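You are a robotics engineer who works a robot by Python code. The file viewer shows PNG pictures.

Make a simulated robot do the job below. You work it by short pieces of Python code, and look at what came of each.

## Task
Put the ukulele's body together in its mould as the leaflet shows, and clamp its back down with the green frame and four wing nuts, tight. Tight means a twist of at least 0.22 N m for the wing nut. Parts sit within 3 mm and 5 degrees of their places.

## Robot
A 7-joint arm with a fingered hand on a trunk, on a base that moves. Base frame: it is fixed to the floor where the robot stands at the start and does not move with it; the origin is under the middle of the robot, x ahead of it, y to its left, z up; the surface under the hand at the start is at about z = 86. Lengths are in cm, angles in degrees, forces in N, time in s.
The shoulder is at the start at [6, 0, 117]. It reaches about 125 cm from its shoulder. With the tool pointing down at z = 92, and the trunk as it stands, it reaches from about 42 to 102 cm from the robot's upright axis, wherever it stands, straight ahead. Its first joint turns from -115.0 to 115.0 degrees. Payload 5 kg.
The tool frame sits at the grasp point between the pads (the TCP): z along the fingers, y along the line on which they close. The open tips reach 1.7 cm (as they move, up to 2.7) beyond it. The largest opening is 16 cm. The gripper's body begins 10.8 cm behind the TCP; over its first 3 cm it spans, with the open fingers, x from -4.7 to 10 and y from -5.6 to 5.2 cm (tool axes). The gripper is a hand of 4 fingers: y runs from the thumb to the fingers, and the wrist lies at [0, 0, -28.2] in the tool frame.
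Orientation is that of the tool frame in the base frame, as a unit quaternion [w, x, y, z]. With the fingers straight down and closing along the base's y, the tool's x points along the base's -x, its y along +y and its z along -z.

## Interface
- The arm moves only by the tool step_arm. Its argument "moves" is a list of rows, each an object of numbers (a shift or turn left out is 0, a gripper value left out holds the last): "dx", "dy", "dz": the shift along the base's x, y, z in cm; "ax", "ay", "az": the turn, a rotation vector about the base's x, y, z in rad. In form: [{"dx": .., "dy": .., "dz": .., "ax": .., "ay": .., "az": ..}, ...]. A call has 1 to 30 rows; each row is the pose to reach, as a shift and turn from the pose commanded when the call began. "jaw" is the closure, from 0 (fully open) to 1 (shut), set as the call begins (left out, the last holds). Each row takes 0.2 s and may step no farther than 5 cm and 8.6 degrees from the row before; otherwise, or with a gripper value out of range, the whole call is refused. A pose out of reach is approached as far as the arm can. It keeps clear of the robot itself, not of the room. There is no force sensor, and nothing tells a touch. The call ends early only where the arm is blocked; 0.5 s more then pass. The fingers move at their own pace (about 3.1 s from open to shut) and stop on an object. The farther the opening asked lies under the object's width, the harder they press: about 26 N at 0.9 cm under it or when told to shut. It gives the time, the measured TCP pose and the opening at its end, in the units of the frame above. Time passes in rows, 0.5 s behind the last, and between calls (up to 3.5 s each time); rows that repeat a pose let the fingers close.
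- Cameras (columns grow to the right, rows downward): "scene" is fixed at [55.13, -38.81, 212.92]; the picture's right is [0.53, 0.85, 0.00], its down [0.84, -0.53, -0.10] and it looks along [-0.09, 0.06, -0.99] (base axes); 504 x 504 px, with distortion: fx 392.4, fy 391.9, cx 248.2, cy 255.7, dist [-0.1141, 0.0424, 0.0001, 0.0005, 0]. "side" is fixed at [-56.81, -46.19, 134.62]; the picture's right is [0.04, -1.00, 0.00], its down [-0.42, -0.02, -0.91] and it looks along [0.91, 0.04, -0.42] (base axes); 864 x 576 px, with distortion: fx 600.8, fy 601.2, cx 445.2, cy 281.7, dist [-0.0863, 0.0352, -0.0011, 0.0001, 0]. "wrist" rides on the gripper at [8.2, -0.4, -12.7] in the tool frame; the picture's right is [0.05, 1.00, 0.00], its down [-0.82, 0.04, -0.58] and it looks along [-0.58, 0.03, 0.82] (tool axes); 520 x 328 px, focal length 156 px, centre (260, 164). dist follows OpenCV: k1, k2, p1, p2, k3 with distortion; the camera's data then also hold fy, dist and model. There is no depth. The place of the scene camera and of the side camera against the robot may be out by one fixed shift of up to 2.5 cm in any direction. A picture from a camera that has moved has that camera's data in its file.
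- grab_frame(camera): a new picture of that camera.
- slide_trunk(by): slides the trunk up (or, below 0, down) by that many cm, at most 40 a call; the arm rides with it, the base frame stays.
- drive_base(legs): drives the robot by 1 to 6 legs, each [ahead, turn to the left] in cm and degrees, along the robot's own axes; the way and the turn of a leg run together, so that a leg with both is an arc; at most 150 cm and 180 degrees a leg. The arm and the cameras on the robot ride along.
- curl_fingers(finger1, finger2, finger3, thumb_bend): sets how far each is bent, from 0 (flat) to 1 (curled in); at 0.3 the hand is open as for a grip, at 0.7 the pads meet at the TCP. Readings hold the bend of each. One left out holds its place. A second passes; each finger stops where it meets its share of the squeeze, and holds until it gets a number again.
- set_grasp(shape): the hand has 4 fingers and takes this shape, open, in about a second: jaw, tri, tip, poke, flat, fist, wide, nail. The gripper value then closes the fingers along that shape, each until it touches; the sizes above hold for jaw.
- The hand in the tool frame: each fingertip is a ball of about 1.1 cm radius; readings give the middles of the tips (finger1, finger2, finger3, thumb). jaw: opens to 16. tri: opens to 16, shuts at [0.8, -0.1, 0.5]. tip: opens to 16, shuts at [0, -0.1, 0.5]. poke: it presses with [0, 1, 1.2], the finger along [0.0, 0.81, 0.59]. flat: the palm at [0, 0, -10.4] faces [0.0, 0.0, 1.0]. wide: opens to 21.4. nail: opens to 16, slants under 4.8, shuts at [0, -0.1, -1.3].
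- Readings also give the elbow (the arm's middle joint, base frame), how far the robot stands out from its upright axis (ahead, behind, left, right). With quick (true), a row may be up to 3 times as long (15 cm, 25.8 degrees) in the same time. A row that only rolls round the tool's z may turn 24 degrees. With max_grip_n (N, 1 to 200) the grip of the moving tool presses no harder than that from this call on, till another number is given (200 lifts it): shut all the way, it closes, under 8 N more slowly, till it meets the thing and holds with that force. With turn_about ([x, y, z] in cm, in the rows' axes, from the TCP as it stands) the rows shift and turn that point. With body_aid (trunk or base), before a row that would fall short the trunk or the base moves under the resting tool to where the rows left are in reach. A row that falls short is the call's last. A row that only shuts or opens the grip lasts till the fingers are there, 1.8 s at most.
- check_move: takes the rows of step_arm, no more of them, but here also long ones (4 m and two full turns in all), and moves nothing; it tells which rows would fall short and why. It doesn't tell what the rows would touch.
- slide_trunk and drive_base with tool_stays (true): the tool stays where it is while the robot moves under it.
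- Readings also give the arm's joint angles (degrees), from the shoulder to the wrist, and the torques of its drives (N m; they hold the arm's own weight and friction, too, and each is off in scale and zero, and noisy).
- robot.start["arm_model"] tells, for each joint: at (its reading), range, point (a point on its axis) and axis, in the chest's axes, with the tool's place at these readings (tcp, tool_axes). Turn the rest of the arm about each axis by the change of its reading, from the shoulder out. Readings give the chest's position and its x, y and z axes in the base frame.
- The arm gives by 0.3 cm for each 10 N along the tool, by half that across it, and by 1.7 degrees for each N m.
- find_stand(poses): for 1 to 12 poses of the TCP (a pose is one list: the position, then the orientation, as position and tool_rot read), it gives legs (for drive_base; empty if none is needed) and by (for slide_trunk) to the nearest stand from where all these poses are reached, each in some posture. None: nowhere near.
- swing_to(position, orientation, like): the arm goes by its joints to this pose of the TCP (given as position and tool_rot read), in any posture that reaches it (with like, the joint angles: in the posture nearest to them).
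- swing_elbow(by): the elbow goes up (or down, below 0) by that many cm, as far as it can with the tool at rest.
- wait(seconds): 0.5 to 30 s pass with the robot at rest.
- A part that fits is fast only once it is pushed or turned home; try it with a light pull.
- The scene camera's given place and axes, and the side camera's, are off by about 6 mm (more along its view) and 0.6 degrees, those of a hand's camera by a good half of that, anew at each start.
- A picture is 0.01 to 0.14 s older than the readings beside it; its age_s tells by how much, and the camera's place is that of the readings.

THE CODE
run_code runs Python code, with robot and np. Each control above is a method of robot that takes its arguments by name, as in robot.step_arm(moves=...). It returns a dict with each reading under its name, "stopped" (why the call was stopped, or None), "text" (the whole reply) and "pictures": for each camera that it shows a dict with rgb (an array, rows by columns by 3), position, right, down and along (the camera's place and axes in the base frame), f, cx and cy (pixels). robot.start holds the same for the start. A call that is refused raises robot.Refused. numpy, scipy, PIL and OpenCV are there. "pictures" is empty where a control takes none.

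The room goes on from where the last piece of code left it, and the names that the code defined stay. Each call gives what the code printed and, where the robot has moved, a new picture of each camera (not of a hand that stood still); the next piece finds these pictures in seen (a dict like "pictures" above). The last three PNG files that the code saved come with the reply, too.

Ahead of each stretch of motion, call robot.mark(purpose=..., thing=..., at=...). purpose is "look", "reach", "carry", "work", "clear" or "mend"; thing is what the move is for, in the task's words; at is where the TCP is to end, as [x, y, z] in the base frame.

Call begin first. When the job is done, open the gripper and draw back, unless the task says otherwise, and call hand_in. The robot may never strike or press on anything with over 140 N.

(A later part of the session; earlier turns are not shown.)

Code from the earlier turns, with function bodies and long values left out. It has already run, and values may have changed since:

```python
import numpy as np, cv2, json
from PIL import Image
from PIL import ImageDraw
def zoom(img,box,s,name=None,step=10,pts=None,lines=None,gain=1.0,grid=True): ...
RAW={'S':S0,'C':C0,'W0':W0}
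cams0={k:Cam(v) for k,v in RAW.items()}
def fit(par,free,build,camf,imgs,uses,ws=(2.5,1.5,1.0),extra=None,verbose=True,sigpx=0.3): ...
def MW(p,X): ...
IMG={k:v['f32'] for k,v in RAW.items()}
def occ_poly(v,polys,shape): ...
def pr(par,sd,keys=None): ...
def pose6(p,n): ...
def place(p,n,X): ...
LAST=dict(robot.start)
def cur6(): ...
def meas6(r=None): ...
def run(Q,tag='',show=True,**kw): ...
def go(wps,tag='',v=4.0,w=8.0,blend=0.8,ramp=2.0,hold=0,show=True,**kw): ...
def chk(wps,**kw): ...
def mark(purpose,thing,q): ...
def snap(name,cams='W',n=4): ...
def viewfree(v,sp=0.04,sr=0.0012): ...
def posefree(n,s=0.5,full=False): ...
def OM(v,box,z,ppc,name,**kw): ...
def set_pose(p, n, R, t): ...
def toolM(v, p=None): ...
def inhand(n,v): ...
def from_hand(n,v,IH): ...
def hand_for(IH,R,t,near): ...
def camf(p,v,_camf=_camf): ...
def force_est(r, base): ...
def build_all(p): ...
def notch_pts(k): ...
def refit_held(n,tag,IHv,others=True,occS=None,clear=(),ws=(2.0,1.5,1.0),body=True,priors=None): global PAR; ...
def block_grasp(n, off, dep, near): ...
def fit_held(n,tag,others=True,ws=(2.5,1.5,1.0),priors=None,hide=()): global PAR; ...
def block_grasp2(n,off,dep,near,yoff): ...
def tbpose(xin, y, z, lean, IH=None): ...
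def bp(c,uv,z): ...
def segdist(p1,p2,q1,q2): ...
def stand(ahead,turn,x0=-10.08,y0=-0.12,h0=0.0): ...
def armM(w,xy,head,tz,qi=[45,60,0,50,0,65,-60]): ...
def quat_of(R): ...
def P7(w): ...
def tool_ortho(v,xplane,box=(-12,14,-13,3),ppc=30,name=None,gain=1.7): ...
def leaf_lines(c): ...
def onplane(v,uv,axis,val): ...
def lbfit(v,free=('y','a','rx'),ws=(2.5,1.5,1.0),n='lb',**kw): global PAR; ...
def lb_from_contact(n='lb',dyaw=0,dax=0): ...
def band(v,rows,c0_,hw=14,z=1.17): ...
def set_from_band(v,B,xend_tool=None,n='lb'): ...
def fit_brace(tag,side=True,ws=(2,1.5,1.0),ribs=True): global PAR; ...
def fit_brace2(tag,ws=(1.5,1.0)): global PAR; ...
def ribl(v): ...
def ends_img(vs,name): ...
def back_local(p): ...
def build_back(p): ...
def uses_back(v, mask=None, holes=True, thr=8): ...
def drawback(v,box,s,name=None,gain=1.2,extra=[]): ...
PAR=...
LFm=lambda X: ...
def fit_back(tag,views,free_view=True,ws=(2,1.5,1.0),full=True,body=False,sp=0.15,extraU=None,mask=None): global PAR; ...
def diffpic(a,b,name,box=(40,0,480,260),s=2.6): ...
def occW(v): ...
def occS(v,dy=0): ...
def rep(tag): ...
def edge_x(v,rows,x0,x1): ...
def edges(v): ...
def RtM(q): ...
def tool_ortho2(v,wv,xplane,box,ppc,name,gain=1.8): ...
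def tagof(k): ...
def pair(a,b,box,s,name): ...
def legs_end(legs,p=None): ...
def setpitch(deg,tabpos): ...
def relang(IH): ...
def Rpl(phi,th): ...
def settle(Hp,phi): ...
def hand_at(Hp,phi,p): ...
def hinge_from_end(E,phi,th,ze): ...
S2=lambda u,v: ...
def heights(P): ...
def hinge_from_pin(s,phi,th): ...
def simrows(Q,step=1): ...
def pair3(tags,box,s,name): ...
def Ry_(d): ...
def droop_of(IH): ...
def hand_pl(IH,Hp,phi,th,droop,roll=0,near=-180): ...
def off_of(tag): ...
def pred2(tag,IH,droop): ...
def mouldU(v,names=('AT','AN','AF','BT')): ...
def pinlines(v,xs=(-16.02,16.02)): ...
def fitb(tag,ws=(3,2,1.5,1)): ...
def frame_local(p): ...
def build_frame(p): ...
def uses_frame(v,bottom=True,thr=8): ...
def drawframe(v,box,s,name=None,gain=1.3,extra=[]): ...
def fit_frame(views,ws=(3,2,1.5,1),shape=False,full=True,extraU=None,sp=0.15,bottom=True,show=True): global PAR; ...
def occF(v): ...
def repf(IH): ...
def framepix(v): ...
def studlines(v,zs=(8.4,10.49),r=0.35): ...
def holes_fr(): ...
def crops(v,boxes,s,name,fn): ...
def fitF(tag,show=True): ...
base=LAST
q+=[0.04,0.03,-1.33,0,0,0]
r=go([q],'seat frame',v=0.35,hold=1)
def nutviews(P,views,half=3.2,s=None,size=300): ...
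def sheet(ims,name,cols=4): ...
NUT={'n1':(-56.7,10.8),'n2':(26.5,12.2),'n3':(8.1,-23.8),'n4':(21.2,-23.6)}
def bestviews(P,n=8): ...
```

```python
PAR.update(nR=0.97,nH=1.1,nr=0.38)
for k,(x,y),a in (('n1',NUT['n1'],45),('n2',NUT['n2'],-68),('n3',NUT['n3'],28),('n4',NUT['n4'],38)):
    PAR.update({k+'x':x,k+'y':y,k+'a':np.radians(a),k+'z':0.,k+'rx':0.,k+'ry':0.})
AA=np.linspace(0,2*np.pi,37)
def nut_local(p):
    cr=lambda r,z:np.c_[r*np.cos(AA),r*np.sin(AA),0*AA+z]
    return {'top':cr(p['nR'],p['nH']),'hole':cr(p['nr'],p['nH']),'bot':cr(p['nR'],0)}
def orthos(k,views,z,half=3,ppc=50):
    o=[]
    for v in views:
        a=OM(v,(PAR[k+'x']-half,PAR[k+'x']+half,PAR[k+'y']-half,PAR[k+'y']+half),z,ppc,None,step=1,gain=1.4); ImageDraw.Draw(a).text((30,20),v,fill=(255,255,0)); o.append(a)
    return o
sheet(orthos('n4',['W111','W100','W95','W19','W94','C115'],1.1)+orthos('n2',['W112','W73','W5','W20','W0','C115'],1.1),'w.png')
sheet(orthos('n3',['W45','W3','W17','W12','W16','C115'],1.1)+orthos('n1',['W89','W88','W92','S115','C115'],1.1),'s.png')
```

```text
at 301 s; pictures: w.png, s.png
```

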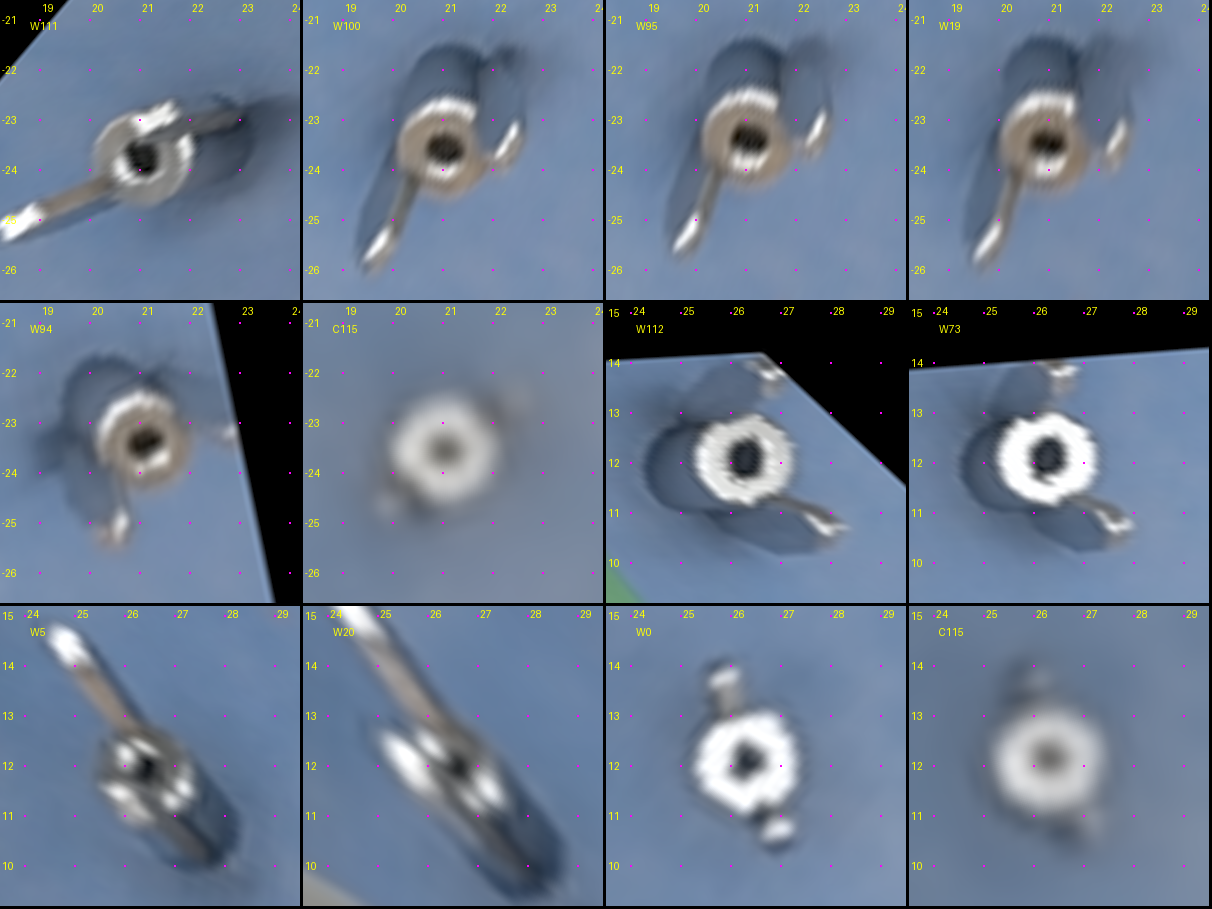

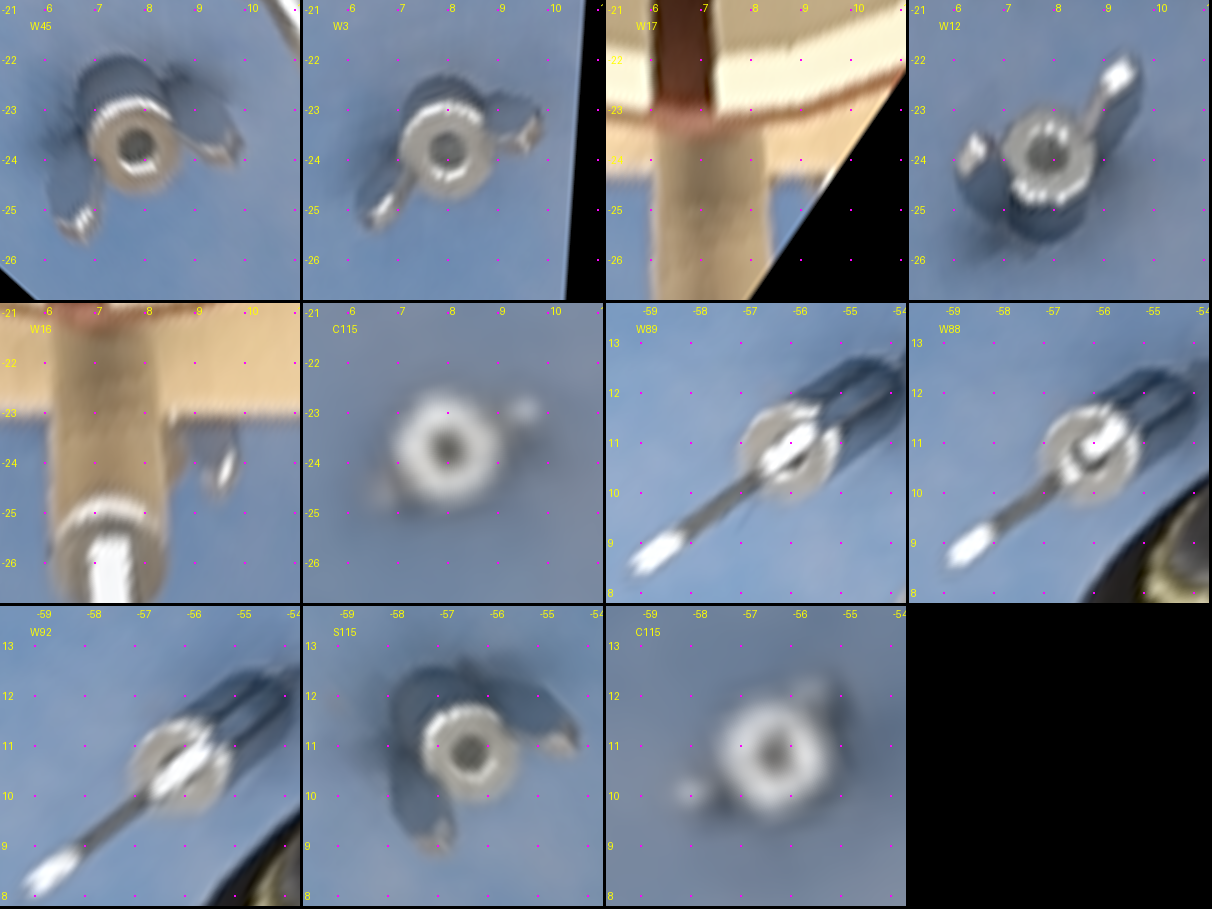

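```python
import inspect
print(cur6(), meas6())
print({k:v for k,v in LAST.items() if k not in ('pictures','text')})
```

```text
[ -0.213  -0.107   9.362 -90.131  -0.272  -0.001] [ -0.163   0.045   9.588 -89.862  -0.094   0.209]
{'stopped': None, 't': 301.3, 'position': [42.17, -23.02, 95.65], 'tool_rot': [0.0, 0.409, 0.912, -0.002], 'finger_gap': 19.19, 'shape': 'wide', 'bend': [0.23, 0.22, 0.23, 0.14], 'fingertips': [[2.97, 10.12, -0.15], [-0.02, 10.2, -0.22], [-2.95, 10.14, -0.19], [-0.03, -9.92, -0.01]], 'joint angles': [-6.6, 31.1, 43.2, 123.9, -35.6, 37.8, -68.4], 'joint torques': [-1.71, -24.12, 5.98, -6.61, -0.64, 0.36, 0.19], 'elbow': [15.51, -6.4, 157.9], "joints allow a turn about the tool's z of": [330.0, -130.0], 'trunk travel left (down, up)': [-52.5, 46.5], 'robot x, y, heading': [16.5, 27.55, -101.9], 'stands out': [54.7, 31.0, 45.5, 35.0], 'chest position': [16.55, 27.96, 116.92], 'chest axes': [[-0.2017, -0.9794, 0.0001], [0.9794, -0.2017, 0.0], [0.0001, 0.0001, 1.0]]}
at 301 s; pictures: none, as the robot has not moved
```

```python
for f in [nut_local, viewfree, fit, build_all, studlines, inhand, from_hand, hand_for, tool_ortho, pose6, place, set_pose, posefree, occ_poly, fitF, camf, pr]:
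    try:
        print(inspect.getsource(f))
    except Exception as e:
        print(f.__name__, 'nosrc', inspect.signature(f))
print({k:round(float(v),3) for k,v in PAR.items() if k[0]=='n' and (k[1] in '1234RHrw' )})
print(nutviews)
Image.fromarray(np.clip(IMG['S115'],0,255).astype(np.uint8)).resize((1296,864)).save('a.png')
Image.fromarray(np.clip(IMG['C115'],0,255).astype(np.uint8)).resize((1008,1008)).save('b.png')
Image.fromarray(np.clip(IMG['W115'],0,255).astype(np.uint8)).resize((1040,656)).save('c.png')
```

```text
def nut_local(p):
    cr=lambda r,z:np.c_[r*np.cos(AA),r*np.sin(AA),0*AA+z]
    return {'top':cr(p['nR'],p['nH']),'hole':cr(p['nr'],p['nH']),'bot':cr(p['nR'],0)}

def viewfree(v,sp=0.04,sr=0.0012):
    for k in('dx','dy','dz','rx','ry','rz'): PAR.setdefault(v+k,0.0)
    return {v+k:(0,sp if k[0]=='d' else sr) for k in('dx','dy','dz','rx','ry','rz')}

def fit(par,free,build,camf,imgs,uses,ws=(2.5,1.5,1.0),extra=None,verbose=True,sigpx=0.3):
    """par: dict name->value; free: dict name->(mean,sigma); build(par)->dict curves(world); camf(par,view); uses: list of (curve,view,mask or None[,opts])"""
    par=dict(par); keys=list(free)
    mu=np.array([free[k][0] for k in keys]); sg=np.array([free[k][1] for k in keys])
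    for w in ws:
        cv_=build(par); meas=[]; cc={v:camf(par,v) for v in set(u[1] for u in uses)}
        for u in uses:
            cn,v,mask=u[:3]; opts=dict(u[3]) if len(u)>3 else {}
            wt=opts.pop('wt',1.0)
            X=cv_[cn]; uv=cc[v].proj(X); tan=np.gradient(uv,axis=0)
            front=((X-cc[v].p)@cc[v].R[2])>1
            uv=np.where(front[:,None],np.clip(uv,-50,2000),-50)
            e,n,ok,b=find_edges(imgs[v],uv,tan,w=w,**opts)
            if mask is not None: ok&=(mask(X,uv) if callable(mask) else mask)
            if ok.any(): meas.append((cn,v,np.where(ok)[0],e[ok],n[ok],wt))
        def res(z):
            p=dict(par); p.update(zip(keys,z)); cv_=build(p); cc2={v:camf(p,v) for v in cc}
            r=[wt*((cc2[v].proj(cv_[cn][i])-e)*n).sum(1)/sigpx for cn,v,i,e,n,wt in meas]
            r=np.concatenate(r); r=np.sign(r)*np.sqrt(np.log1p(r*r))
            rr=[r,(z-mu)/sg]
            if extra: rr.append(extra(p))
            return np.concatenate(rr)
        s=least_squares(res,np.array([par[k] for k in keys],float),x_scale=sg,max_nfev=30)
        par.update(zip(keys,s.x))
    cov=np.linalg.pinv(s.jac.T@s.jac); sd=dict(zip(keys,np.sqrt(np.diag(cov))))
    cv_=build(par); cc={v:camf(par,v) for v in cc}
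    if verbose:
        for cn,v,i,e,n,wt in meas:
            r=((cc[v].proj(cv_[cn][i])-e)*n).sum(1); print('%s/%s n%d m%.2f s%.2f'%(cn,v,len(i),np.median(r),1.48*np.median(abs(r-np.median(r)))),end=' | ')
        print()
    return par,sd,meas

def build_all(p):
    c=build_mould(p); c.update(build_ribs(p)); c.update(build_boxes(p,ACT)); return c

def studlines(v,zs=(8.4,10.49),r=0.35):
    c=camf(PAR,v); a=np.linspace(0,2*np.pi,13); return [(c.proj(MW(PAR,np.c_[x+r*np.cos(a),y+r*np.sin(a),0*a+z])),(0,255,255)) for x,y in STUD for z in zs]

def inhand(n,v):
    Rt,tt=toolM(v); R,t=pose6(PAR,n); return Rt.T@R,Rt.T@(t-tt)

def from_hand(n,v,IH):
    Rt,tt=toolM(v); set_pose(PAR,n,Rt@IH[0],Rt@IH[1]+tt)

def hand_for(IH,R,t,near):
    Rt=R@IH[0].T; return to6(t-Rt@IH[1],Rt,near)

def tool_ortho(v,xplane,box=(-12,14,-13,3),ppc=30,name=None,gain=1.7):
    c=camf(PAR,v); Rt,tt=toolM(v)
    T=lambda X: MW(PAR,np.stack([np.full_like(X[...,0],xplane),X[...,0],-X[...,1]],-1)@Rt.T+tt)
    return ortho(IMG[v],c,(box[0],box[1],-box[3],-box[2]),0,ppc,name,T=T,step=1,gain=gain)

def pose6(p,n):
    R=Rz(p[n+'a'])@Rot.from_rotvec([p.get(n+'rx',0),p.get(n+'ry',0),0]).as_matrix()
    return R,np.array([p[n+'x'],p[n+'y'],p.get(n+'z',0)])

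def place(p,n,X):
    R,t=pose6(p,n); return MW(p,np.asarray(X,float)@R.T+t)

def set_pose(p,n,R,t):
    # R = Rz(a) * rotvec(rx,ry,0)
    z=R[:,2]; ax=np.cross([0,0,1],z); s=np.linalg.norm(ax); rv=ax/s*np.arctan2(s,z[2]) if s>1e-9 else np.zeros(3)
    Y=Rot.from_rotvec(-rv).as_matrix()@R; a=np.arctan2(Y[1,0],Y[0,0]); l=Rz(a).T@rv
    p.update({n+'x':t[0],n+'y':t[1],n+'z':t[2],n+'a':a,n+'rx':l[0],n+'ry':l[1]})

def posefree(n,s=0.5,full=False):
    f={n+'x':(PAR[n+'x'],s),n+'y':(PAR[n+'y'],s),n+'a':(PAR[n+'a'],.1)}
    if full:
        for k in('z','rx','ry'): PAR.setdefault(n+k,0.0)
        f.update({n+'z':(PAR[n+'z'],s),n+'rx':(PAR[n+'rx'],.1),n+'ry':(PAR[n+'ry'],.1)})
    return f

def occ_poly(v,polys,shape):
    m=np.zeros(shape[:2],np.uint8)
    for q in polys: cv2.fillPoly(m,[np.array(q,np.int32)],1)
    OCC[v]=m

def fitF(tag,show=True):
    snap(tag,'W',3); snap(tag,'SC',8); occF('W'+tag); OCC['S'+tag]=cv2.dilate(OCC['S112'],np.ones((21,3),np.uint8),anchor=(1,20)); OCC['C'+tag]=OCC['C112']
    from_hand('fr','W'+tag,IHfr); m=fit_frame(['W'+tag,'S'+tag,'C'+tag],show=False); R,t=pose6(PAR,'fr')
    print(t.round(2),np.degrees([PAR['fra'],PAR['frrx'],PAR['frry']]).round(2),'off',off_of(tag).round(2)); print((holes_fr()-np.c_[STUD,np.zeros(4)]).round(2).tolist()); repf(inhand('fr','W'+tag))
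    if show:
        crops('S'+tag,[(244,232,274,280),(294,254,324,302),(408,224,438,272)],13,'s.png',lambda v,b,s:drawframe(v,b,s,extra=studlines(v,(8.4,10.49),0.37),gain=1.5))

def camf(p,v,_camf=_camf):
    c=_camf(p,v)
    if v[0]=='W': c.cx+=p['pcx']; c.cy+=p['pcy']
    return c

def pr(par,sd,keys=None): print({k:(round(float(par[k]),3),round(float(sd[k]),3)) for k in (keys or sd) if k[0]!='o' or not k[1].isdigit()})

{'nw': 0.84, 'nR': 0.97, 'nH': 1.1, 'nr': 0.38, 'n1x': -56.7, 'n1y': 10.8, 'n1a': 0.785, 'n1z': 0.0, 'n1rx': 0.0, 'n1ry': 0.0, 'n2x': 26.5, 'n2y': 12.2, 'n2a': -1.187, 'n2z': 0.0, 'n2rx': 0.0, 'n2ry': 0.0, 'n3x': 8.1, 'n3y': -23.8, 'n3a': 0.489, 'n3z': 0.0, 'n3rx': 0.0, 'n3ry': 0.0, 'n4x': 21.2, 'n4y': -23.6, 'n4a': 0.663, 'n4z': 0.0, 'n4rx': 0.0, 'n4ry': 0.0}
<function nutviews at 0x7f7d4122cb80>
at 301 s; pictures: a.png, b.png, c.png
```

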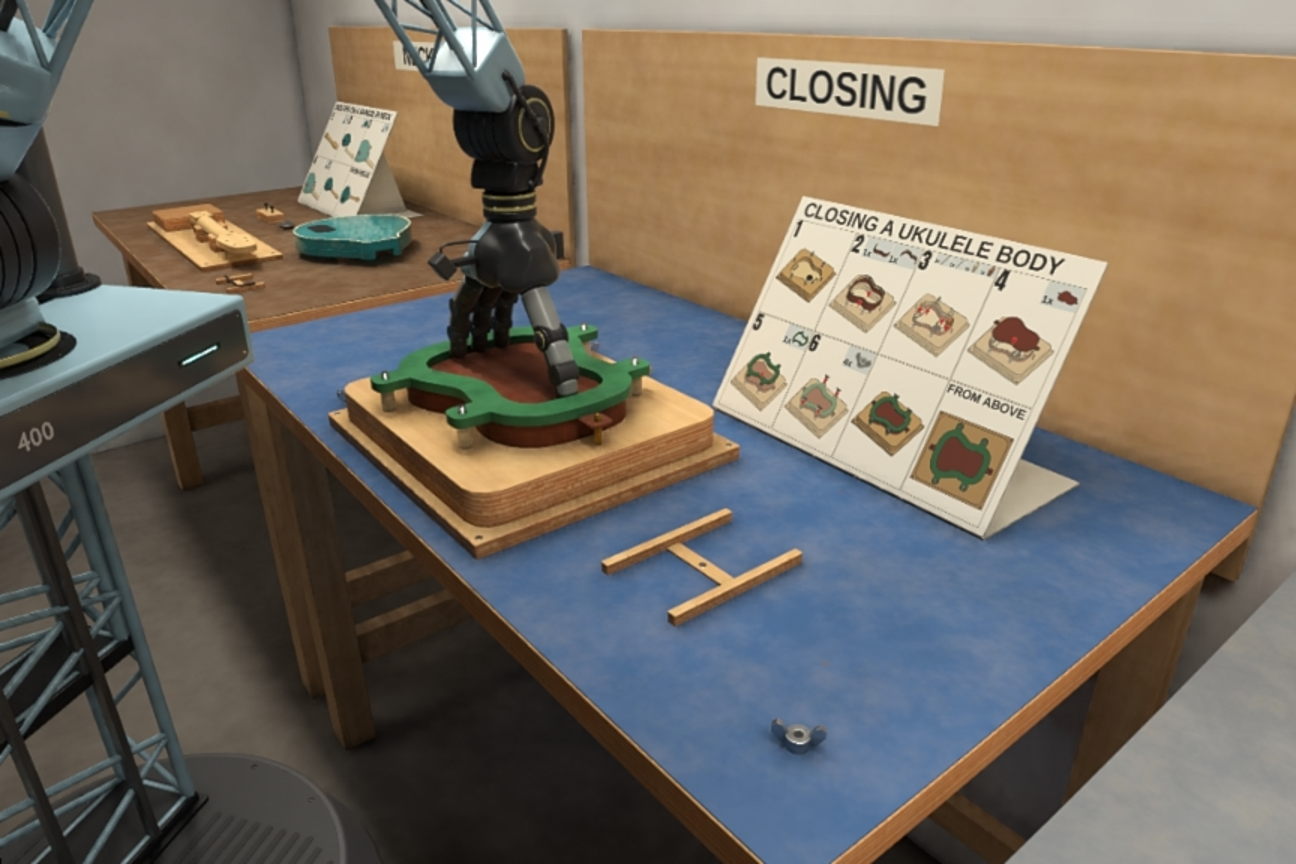

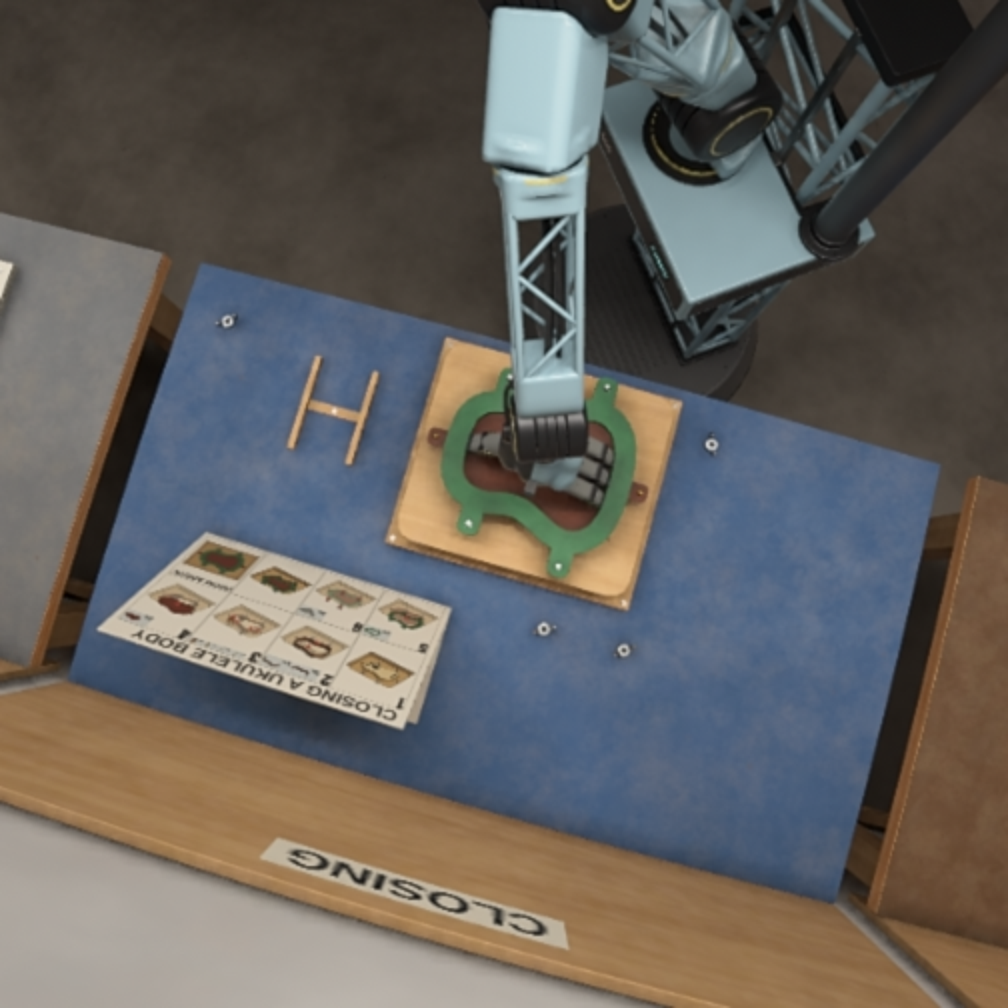

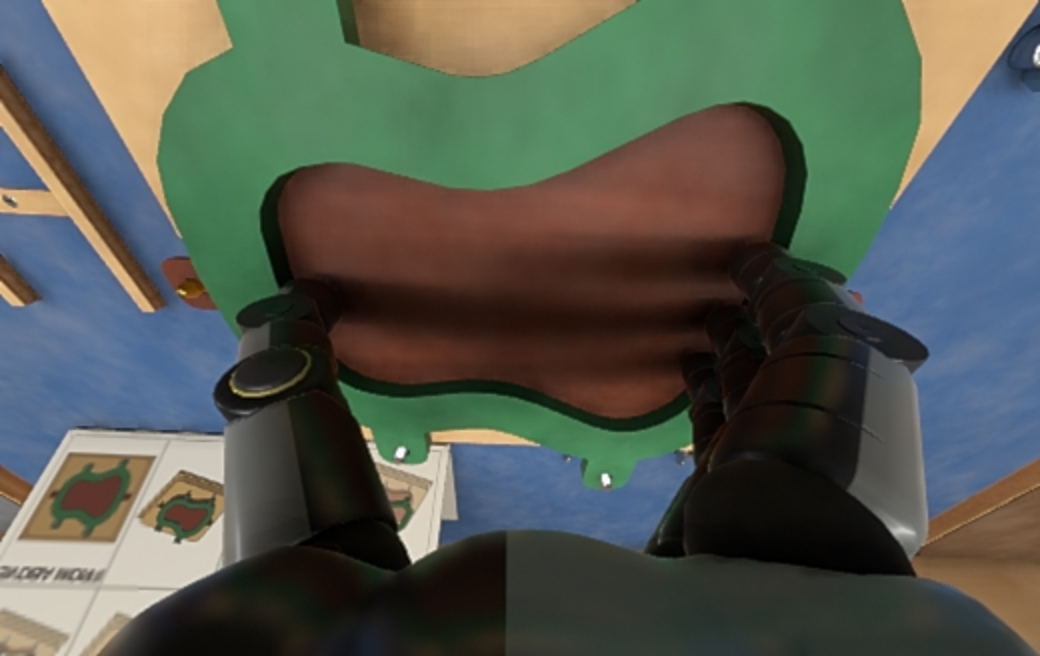

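```python
PAR.update(n1x=-56.35,n1y=10.75,n1a=np.radians(37),n2x=26.3,n2y=12.1,n2a=np.radians(-71),n3x=8.0,n3y=-23.8,n3a=np.radians(29),n4x=21.05,n4y=-23.55,n4a=np.radians(42))
c=cur6()
Q=np.array([c]*8); Q[:,2]=[9.62,9.9,10.3,10.9,11.8,12.8,13.6,14.0]
Q[5:,0]+=[0.1,0.5,1.0]; Q[5:,1]+=[0.05,0.2,0.5]; Q[4:,4]=[-0.2,-0.1,0,0]
mark('clear','green frame',Q[-1])
r=run(Q,'frame free',jaw=0.25)
print(r['fingertips'])
snap('116','W',3); snap('116','SC',6)
crops('S116',[(244,232,274,280),(294,254,324,302),(408,224,438,272)],13,'s.png',lambda v,b,s:drawframe(v,b,s,extra=studlines(v,(8.4,10.49),0.37),gain=1.5))
```

```text
frame free t303.3 M [  0.79   0.53  14.06 -89.86  -0.05   0.1 ] err [-0.    0.13  0.06  0.27 -0.05  0.11] gap 15.99 q [-3.5, 26.9, 47.7, 123.6, -30.5, 41.7, -71.6] tau [-0.7, -23.61, 6.76, -9.34, -0.57, 0.5, 0.18] 
[[2.89, 9.17, 0.6], [0.02, 9.01, 0.58], [-2.99, 9.11, 0.64], [0.06, -9.34, 0.37]]
at 303 s; pictures: scene, wrist, side, s.png
```

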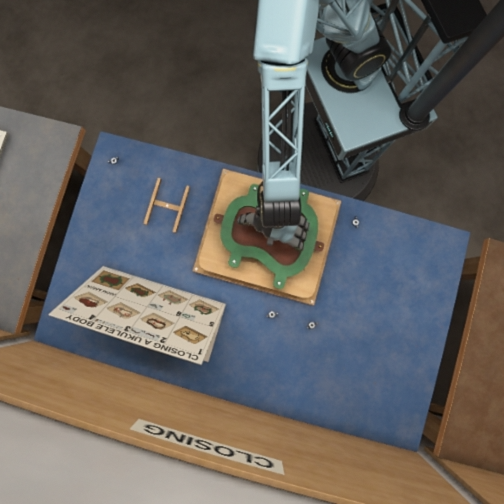

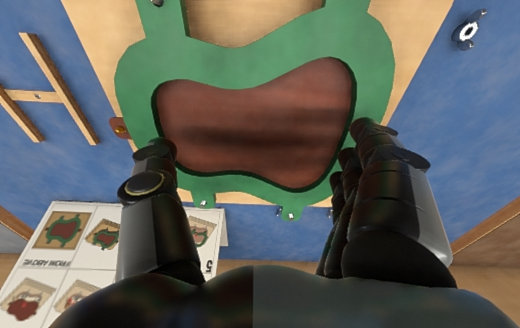

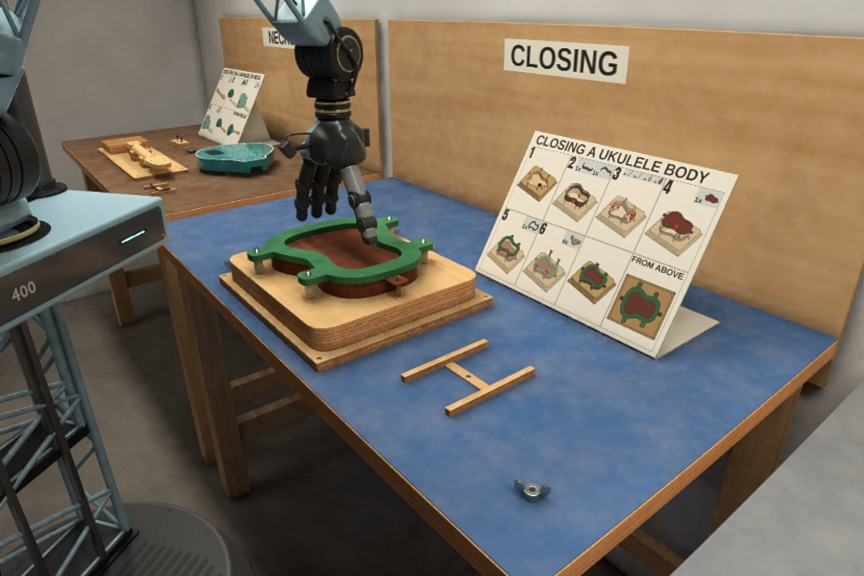

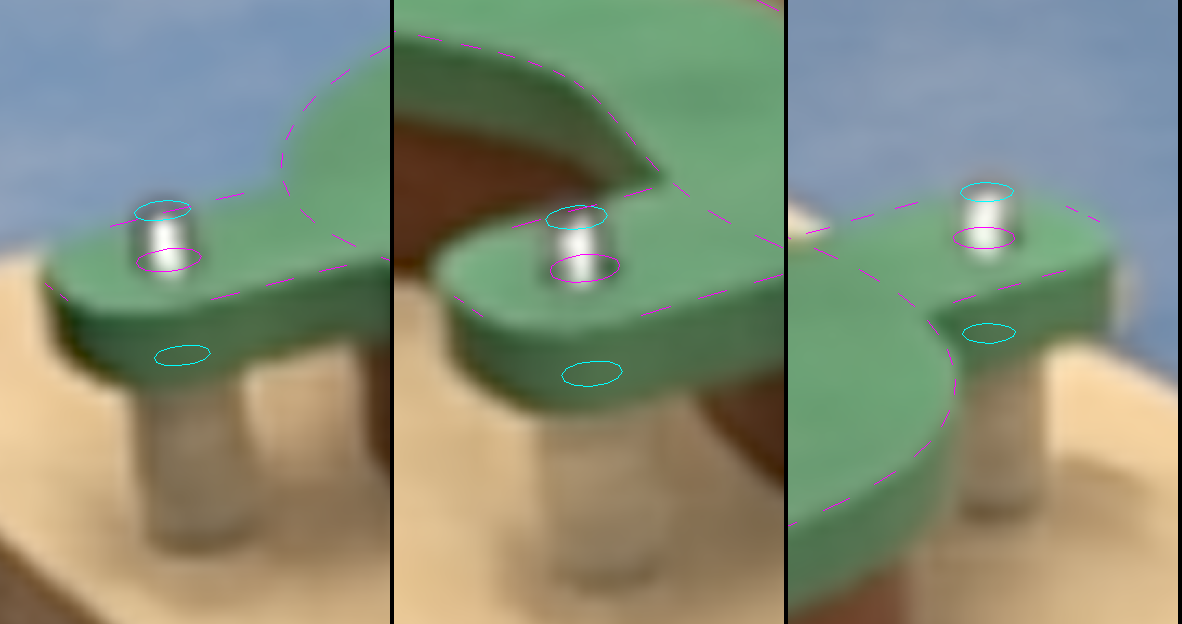

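```python
Q=chk([[14,6.5,14.2,-80,0,0],[25,11.6,13.2,-72,0,0],[26.3,12.1,9,-71,0,0],[26.3,12.1,4.5,-71,0,0]])
for dz,dx in [(0,0),(-0.02,0),(-0.02,0.02)]:
    rows=[dict(dx=dx*i,dy=0,dz=dz*i,ax=0,ay=0,az=-np.radians(22*i)) for i in range(1,6)]
    try: print(dz,dx,robot.check_move(moves=rows)['text'][:400])
    except Exception as e: print('ref',e)
a=zoom(IMG['W116'],(440,0,500,60),12,None,gain=1.4); b=zoom(IMG['S116'],(505,468,560,512),14,None,gain=1.4)
sheet([a,b],'s.png',2)
```

```text
11 rows: every row is in reach
0 0 every row is in reach
fingertips at the last pose, as now bent (base frame): [[48.7, -29.4, 99.5], [45.9, -30.4, 99.5], [43.1, -31.6, 99.5], [39.2, -13.3, 99.7]]
-0.02 0 every row is in reach
fingertips at the last pose, as now bent (base frame): [[48.7, -29.4, 99.4], [45.9, -30.4, 99.4], [43.1, -31.6, 99.4], [39.2, -13.3, 99.6]]
-0.02 0.02 every row is in reach
fingertips at the last pose, as now bent (base frame): [[48.8, -29.4, 99.4], [46.0, -30.4, 99.4], [43.2, -31.6, 99.4], [39.3, -13.3, 99.6]]
at 303 s; pictures: scene, wrist, side, s.png
```

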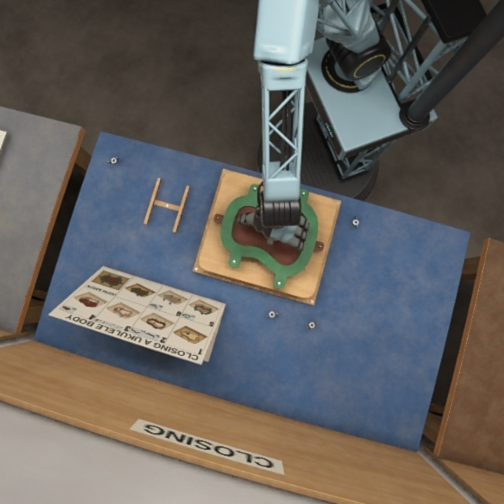

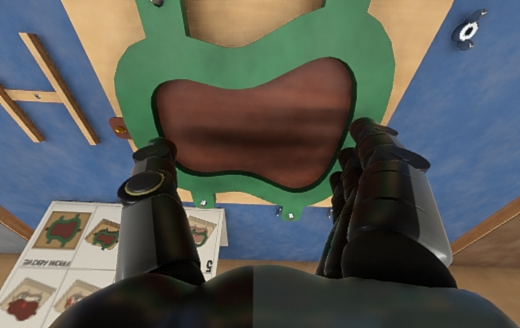

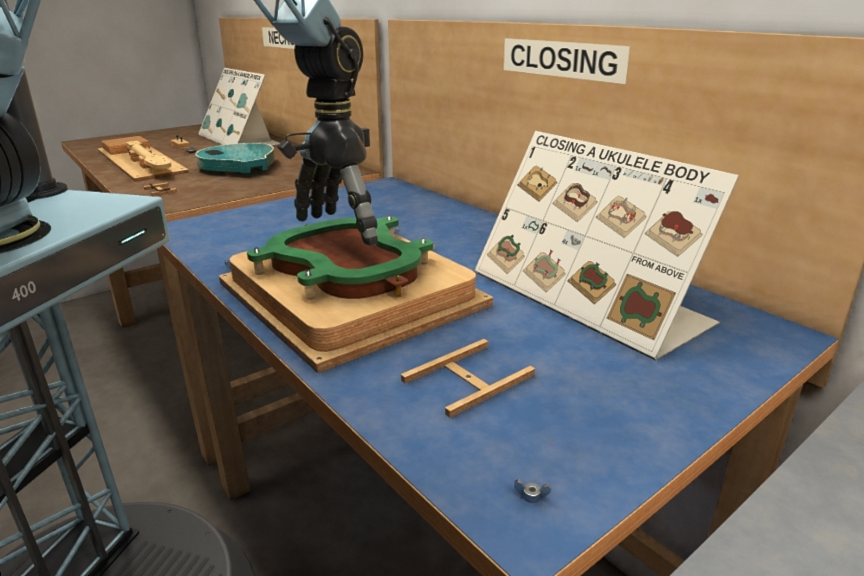

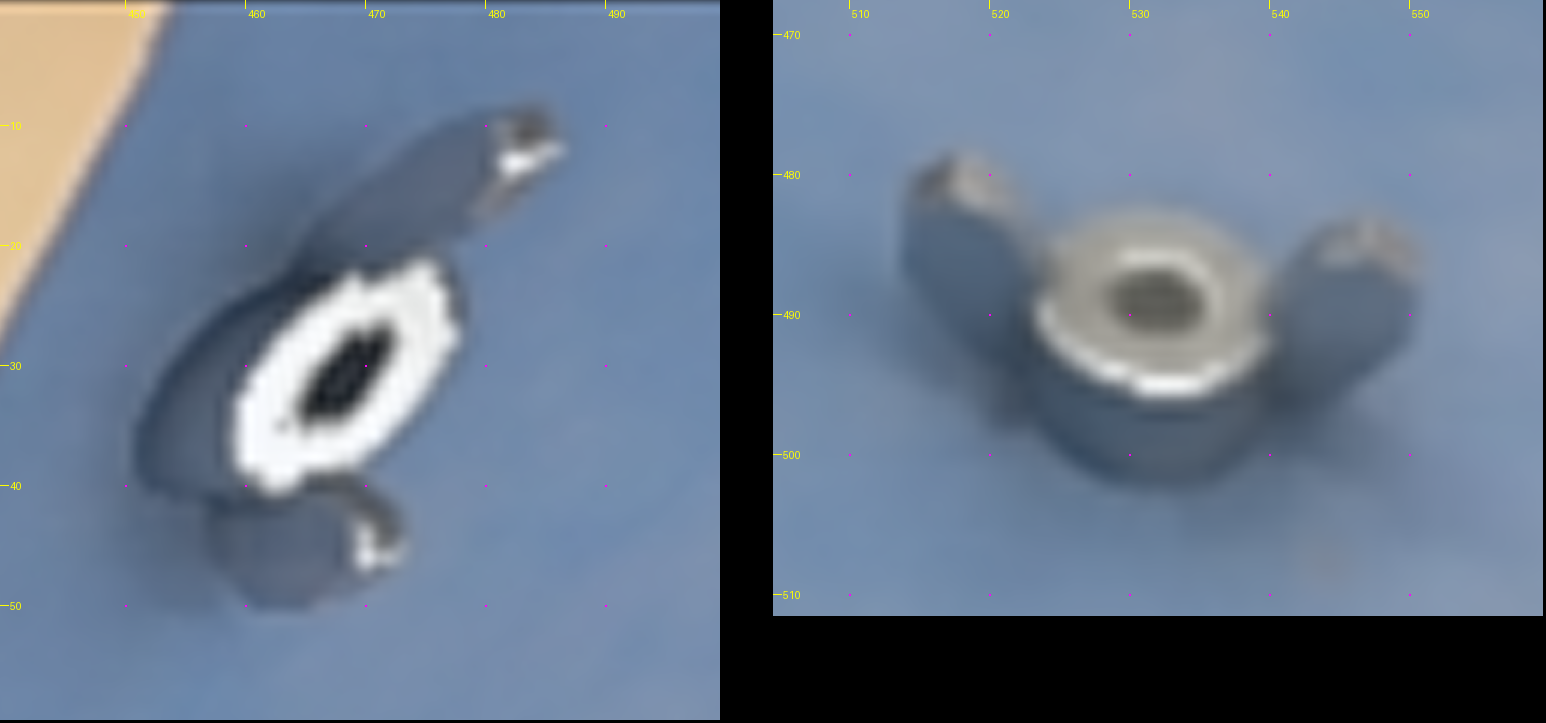

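```python
mark('reach','wing nut',[26.3,12.1,1.65])
r=go([[14,6.5,14.3,-81,0,0],[25.5,11.8,13.6,-72,0,0],[26.2,12.05,9,-71,0,0],[26.2,12.05,4.3,-71,0,0]],'over nut',v=3.0,w=6,blend=0.7,jaw=0.84)
print(r['fingertips'],r['bend'])
snap('117','W',6); snap('117','SC',6)
zoom(IMG['W117'],(200,100,330,230),8,'w.png',gain=1.5)
```

```text
over nut t306.6 M [ 26.2   12.12   4.37 -70.63   0.06  -0.1 ] err [-0.    0.07  0.07  0.37  0.06 -0.1 ] gap 3.21 q [-40.0, 30.0, 40.6, 137.7, -46.7, 26.3, -42.2] tau [-0.8, -23.76, 6.12, -4.8, -0.46, 0.24, 0.31] 
[[2.94, 2.7, 0.72], [-0.01, 2.7, 0.6], [-3.0, 2.7, 0.66], [-0.02, -2.9, 0.38]] [0.62, 0.62, 0.62, 0.62]
at 307 s; pictures: scene, wrist, side, w.png
```

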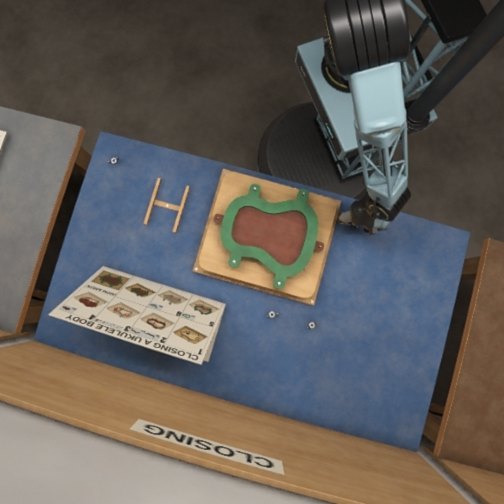

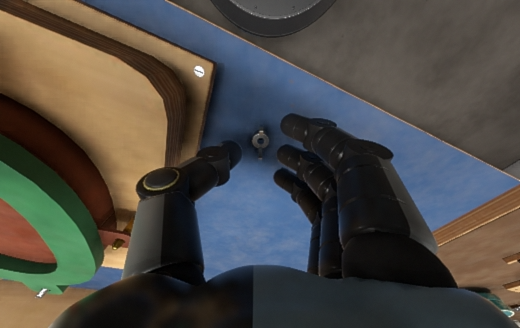

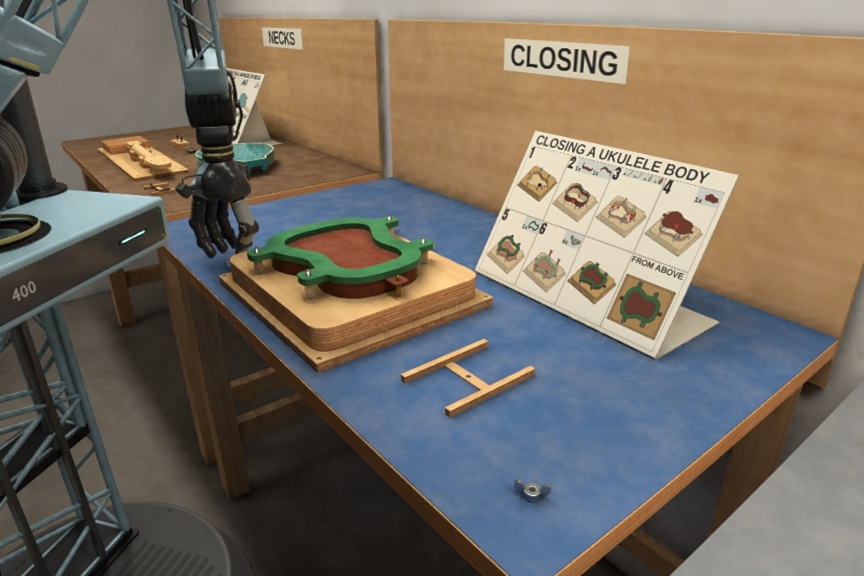

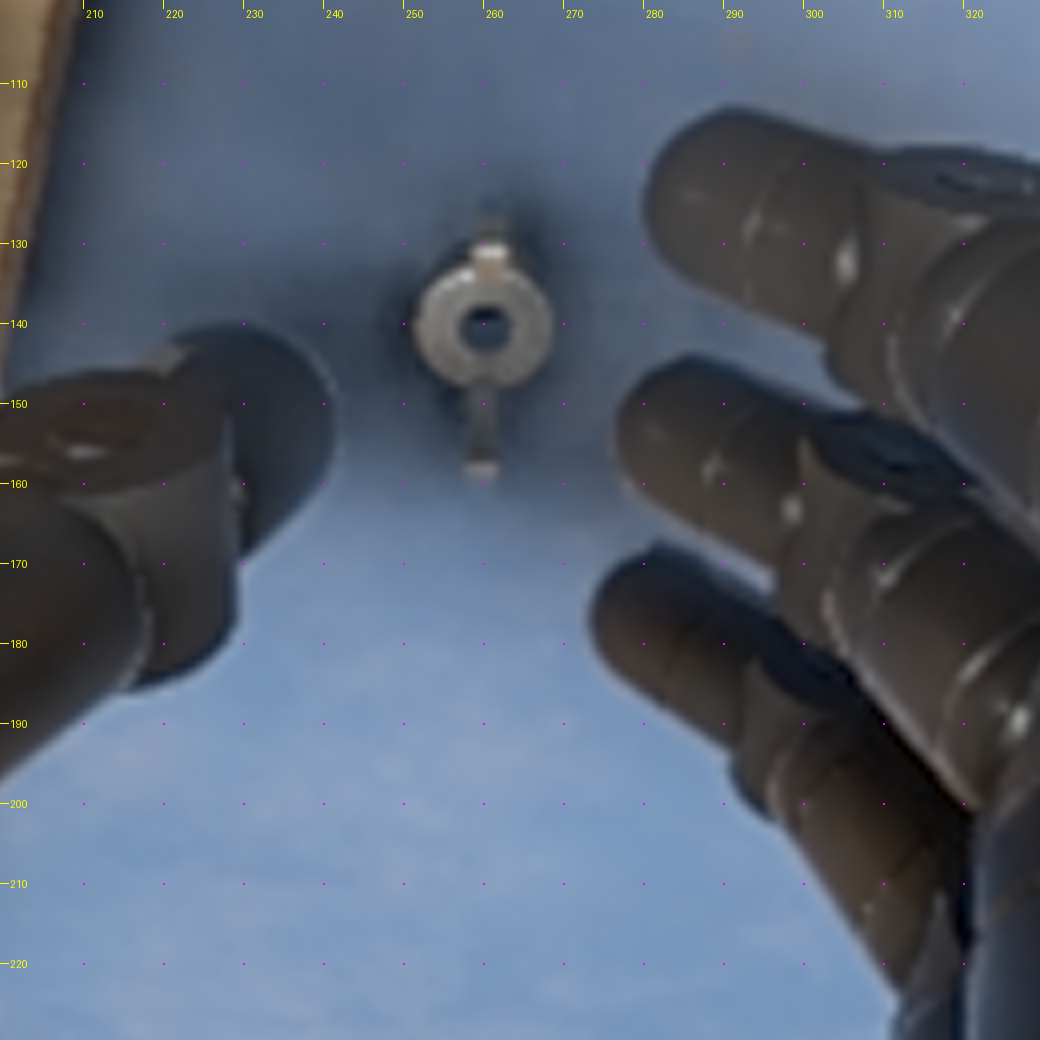

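```python
print(len(AA),AA[[0,-1]])
def ballpx(v):
    c=camf(PAR,v); Rt,tt=toolM(v); out=[]
    for f,rr in zip(RAW[v]['read']['fingertips'],(1.05,1.05,1.05,1.22)):
        P=MW(PAR,Rt@np.array(f)+tt); d=P-c.p; d/=np.linalg.norm(d); a=np.cross(d,[0,0,1]); a/=np.linalg.norm(a); b=np.cross(d,a); an=np.linspace(0,2*np.pi,25)
        out.append(c.proj(P+rr*(np.outer(np.cos(an),a)+np.outer(np.sin(an),b))))
    return out
def wings_local(p):
    w=np.array([[0.9,0.35],[1.35,0.55],[1.85,1.05],[2.0,1.5],[1.85,1.9],[1.6,1.97],[1.3,1.75],[0.95,1.15]])
    return [np.c_[s*w[:,0],0*w[:,0]+y,w[:,1]] for s in(1,-1) for y in(-0.18,0.18)]
def drawnut(v,n,half=3.2,s=14,extra=[],gain=1.5,name=None,balls=True):
    c=camf(PAR,v); L=[(c.proj(place(PAR,n,X)),(255,0,0) if k!='bot' else (255,128,0)) for k,X in nut_local(PAR).items()]+[(c.proj(place(PAR,n,X)),(0,255,0)) for X in wings_local(PAR)[::2]]
    if v[0]=='W' and balls: L+=[(b,(255,0,255)) for b in ballpx(v)]
    uv=c.proj(place(PAR,n,[[0,0,1.0]]))[0]; u2=c.proj(place(PAR,n,[[0,0,1.0]])+c.R[0]*half)[0]; h=int(round(np.linalg.norm(u2-uv)))
    return zoom(IMG[v],(int(uv[0])-h,int(uv[1])-h,int(uv[0])+h,int(uv[1])+h),s*25/h,name,lines=L+list(extra),gain=gain)
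drawnut('W117','n2',half=4.5,s=18,name='w.png')
```

```text
37 [0.    6.283]
at 307 s; pictures: w.png
```

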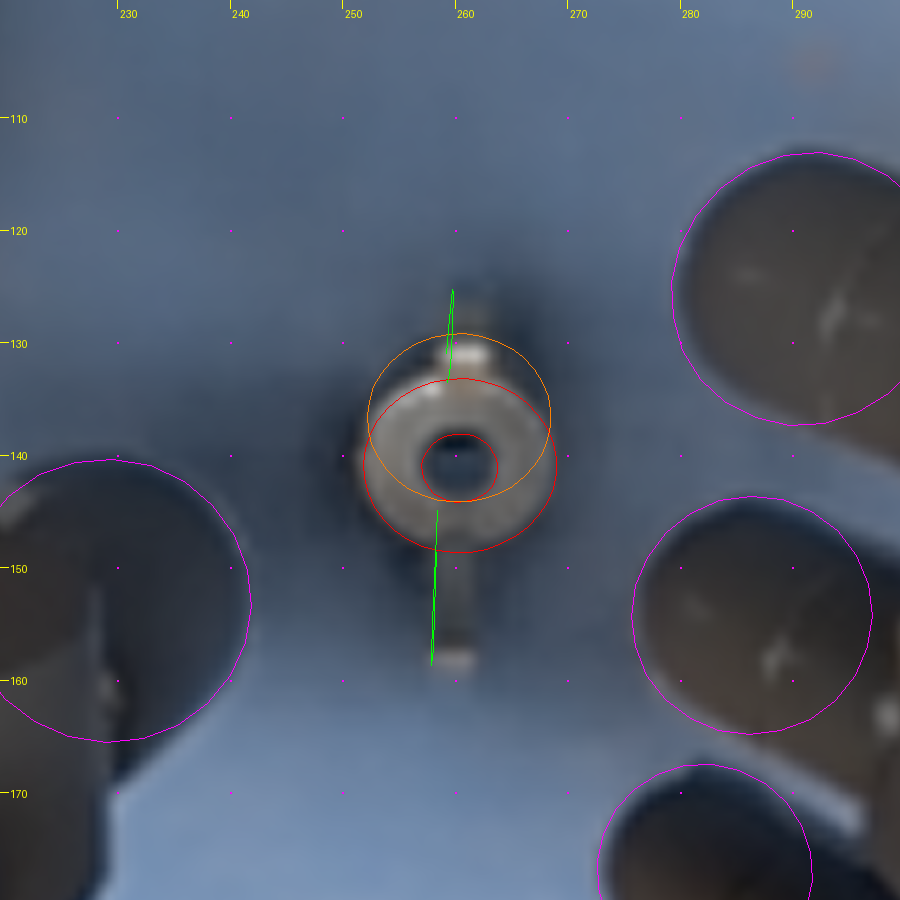

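```python
def build_nut(p,n): return {n+k:place(p,n,X) for k,X in nut_local(p).items()}
def nutU(n,v,bot=False):
    side=np.abs(np.sin(AA))>0.4
    return [(n+'top',v,side.copy(),dict(thr=6)),(n+'hole',v,None,dict(thr=8))]
def fit_nut(n,views,free=('x','y'),ws=(1.5,1.0,0.8),shape=False,show=True):
    global PAR
    sg={'x':.3,'y':.3,'z':.3,'rx':.15,'ry':.15}
    fr={n+k:(PAR[n+k],sg[k]) for k in free}
    if shape: fr.update({'nR':(PAR['nR'],.1),'nr':(PAR['nr'],.1)})
    PAR,sd,me=fit(PAR,fr,lambda p:build_nut(p,n),camf,IMG,sum([nutU(n,v) for v in views],[]),ws=ws,verbose=show)
    if show: pr(PAR,sd)
fit_nut('n2',['W117'],shape=True)
IH=inhand('n2','W117'); print(IH[1].round(3), off_of('117').round(2))
drawnut('W117','n2',half=3,s=18,name='w.png')
```

```text
n2top/W117 n26 m-0.01 s0.08 | n2hole/W117 n37 m0.01 s0.05 | 
{'n2x': (26.245, 0.006), 'n2y': (12.15, 0.007), 'nR': (0.954, 0.007), 'nr': (0.383, 0.006)}
[-0.005  0.107  4.373] [-0.06  0.06  0.07  0.29  0.1  -0.08]
at 307 s; pictures: w.png
```

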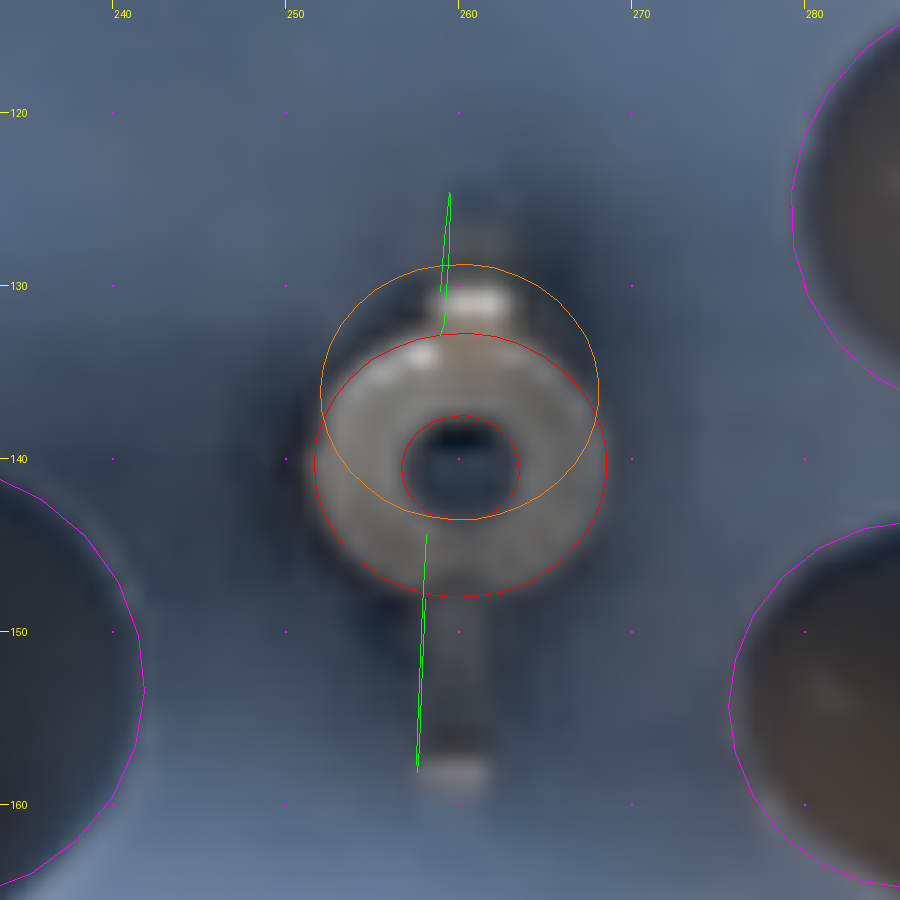

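```python
PAR['nR']=0.955
r0=go([[26.32,12.09,1.55,-71,0,0]],'down at nut',v=1.0,ramp=2)
print(r0['fingertips'])
r=run(np.array([cur6()]*3),'pinch nut',jaw=0.945,max_grip_n=8)
print(r['fingertips'],r['bend'])
snap('118','W',6)
fit_nut('n2',['W118']); print(inhand('n2','W118')[1].round(3))
drawnut('W118','n2',half=3.5,s=18,name='w.png')
```

```text
down at nut t307.9 M [ 26.3   12.22   1.79 -70.63   0.06  -0.1 ] err [-0.02  0.13  0.24  0.37  0.06 -0.1 ] gap 3.31 q [-43.9, 32.8, 36.4, 137.7, -52.6, 23.6, -36.6] tau [0.51, -24.02, 4.86, -3.56, -0.8, 0.38, 0.13] 
[[2.94, 2.7, 0.72], [-0.01, 2.7, 0.6], [-2.98, 2.77, 0.7], [-0.02, -2.9, 0.38]]
pinch nut t309.0 M [ 26.32  12.16   1.78 -70.88  -0.06   0.1 ] err [-0.    0.07  0.23  0.12 -0.06  0.1 ] gap 1.66 q [-44.3, 32.7, 36.1, 137.7, -52.9, 23.7, -36.2] tau [-1.56, -23.02, 5.64, -3.34, -0.47, -0.14, 0.2] 
[[3.01, 1.53, 0.5], [-0.01, 1.8, 0.63], [-3.03, 1.59, 0.61], [-0.04, -1.88, 0.33]] [0.68, 0.67, 0.68, 0.66]
n2top/W118 n18 m-0.01 s0.17 | n2hole/W118 n37 m-0.06 s0.09 | 
{'n2x': (26.414, 0.007), 'n2y': (12.064, 0.007)}
[-0.003 -0.005  1.82 ]
at 309 s; pictures: scene, wrist, side, w.png
```

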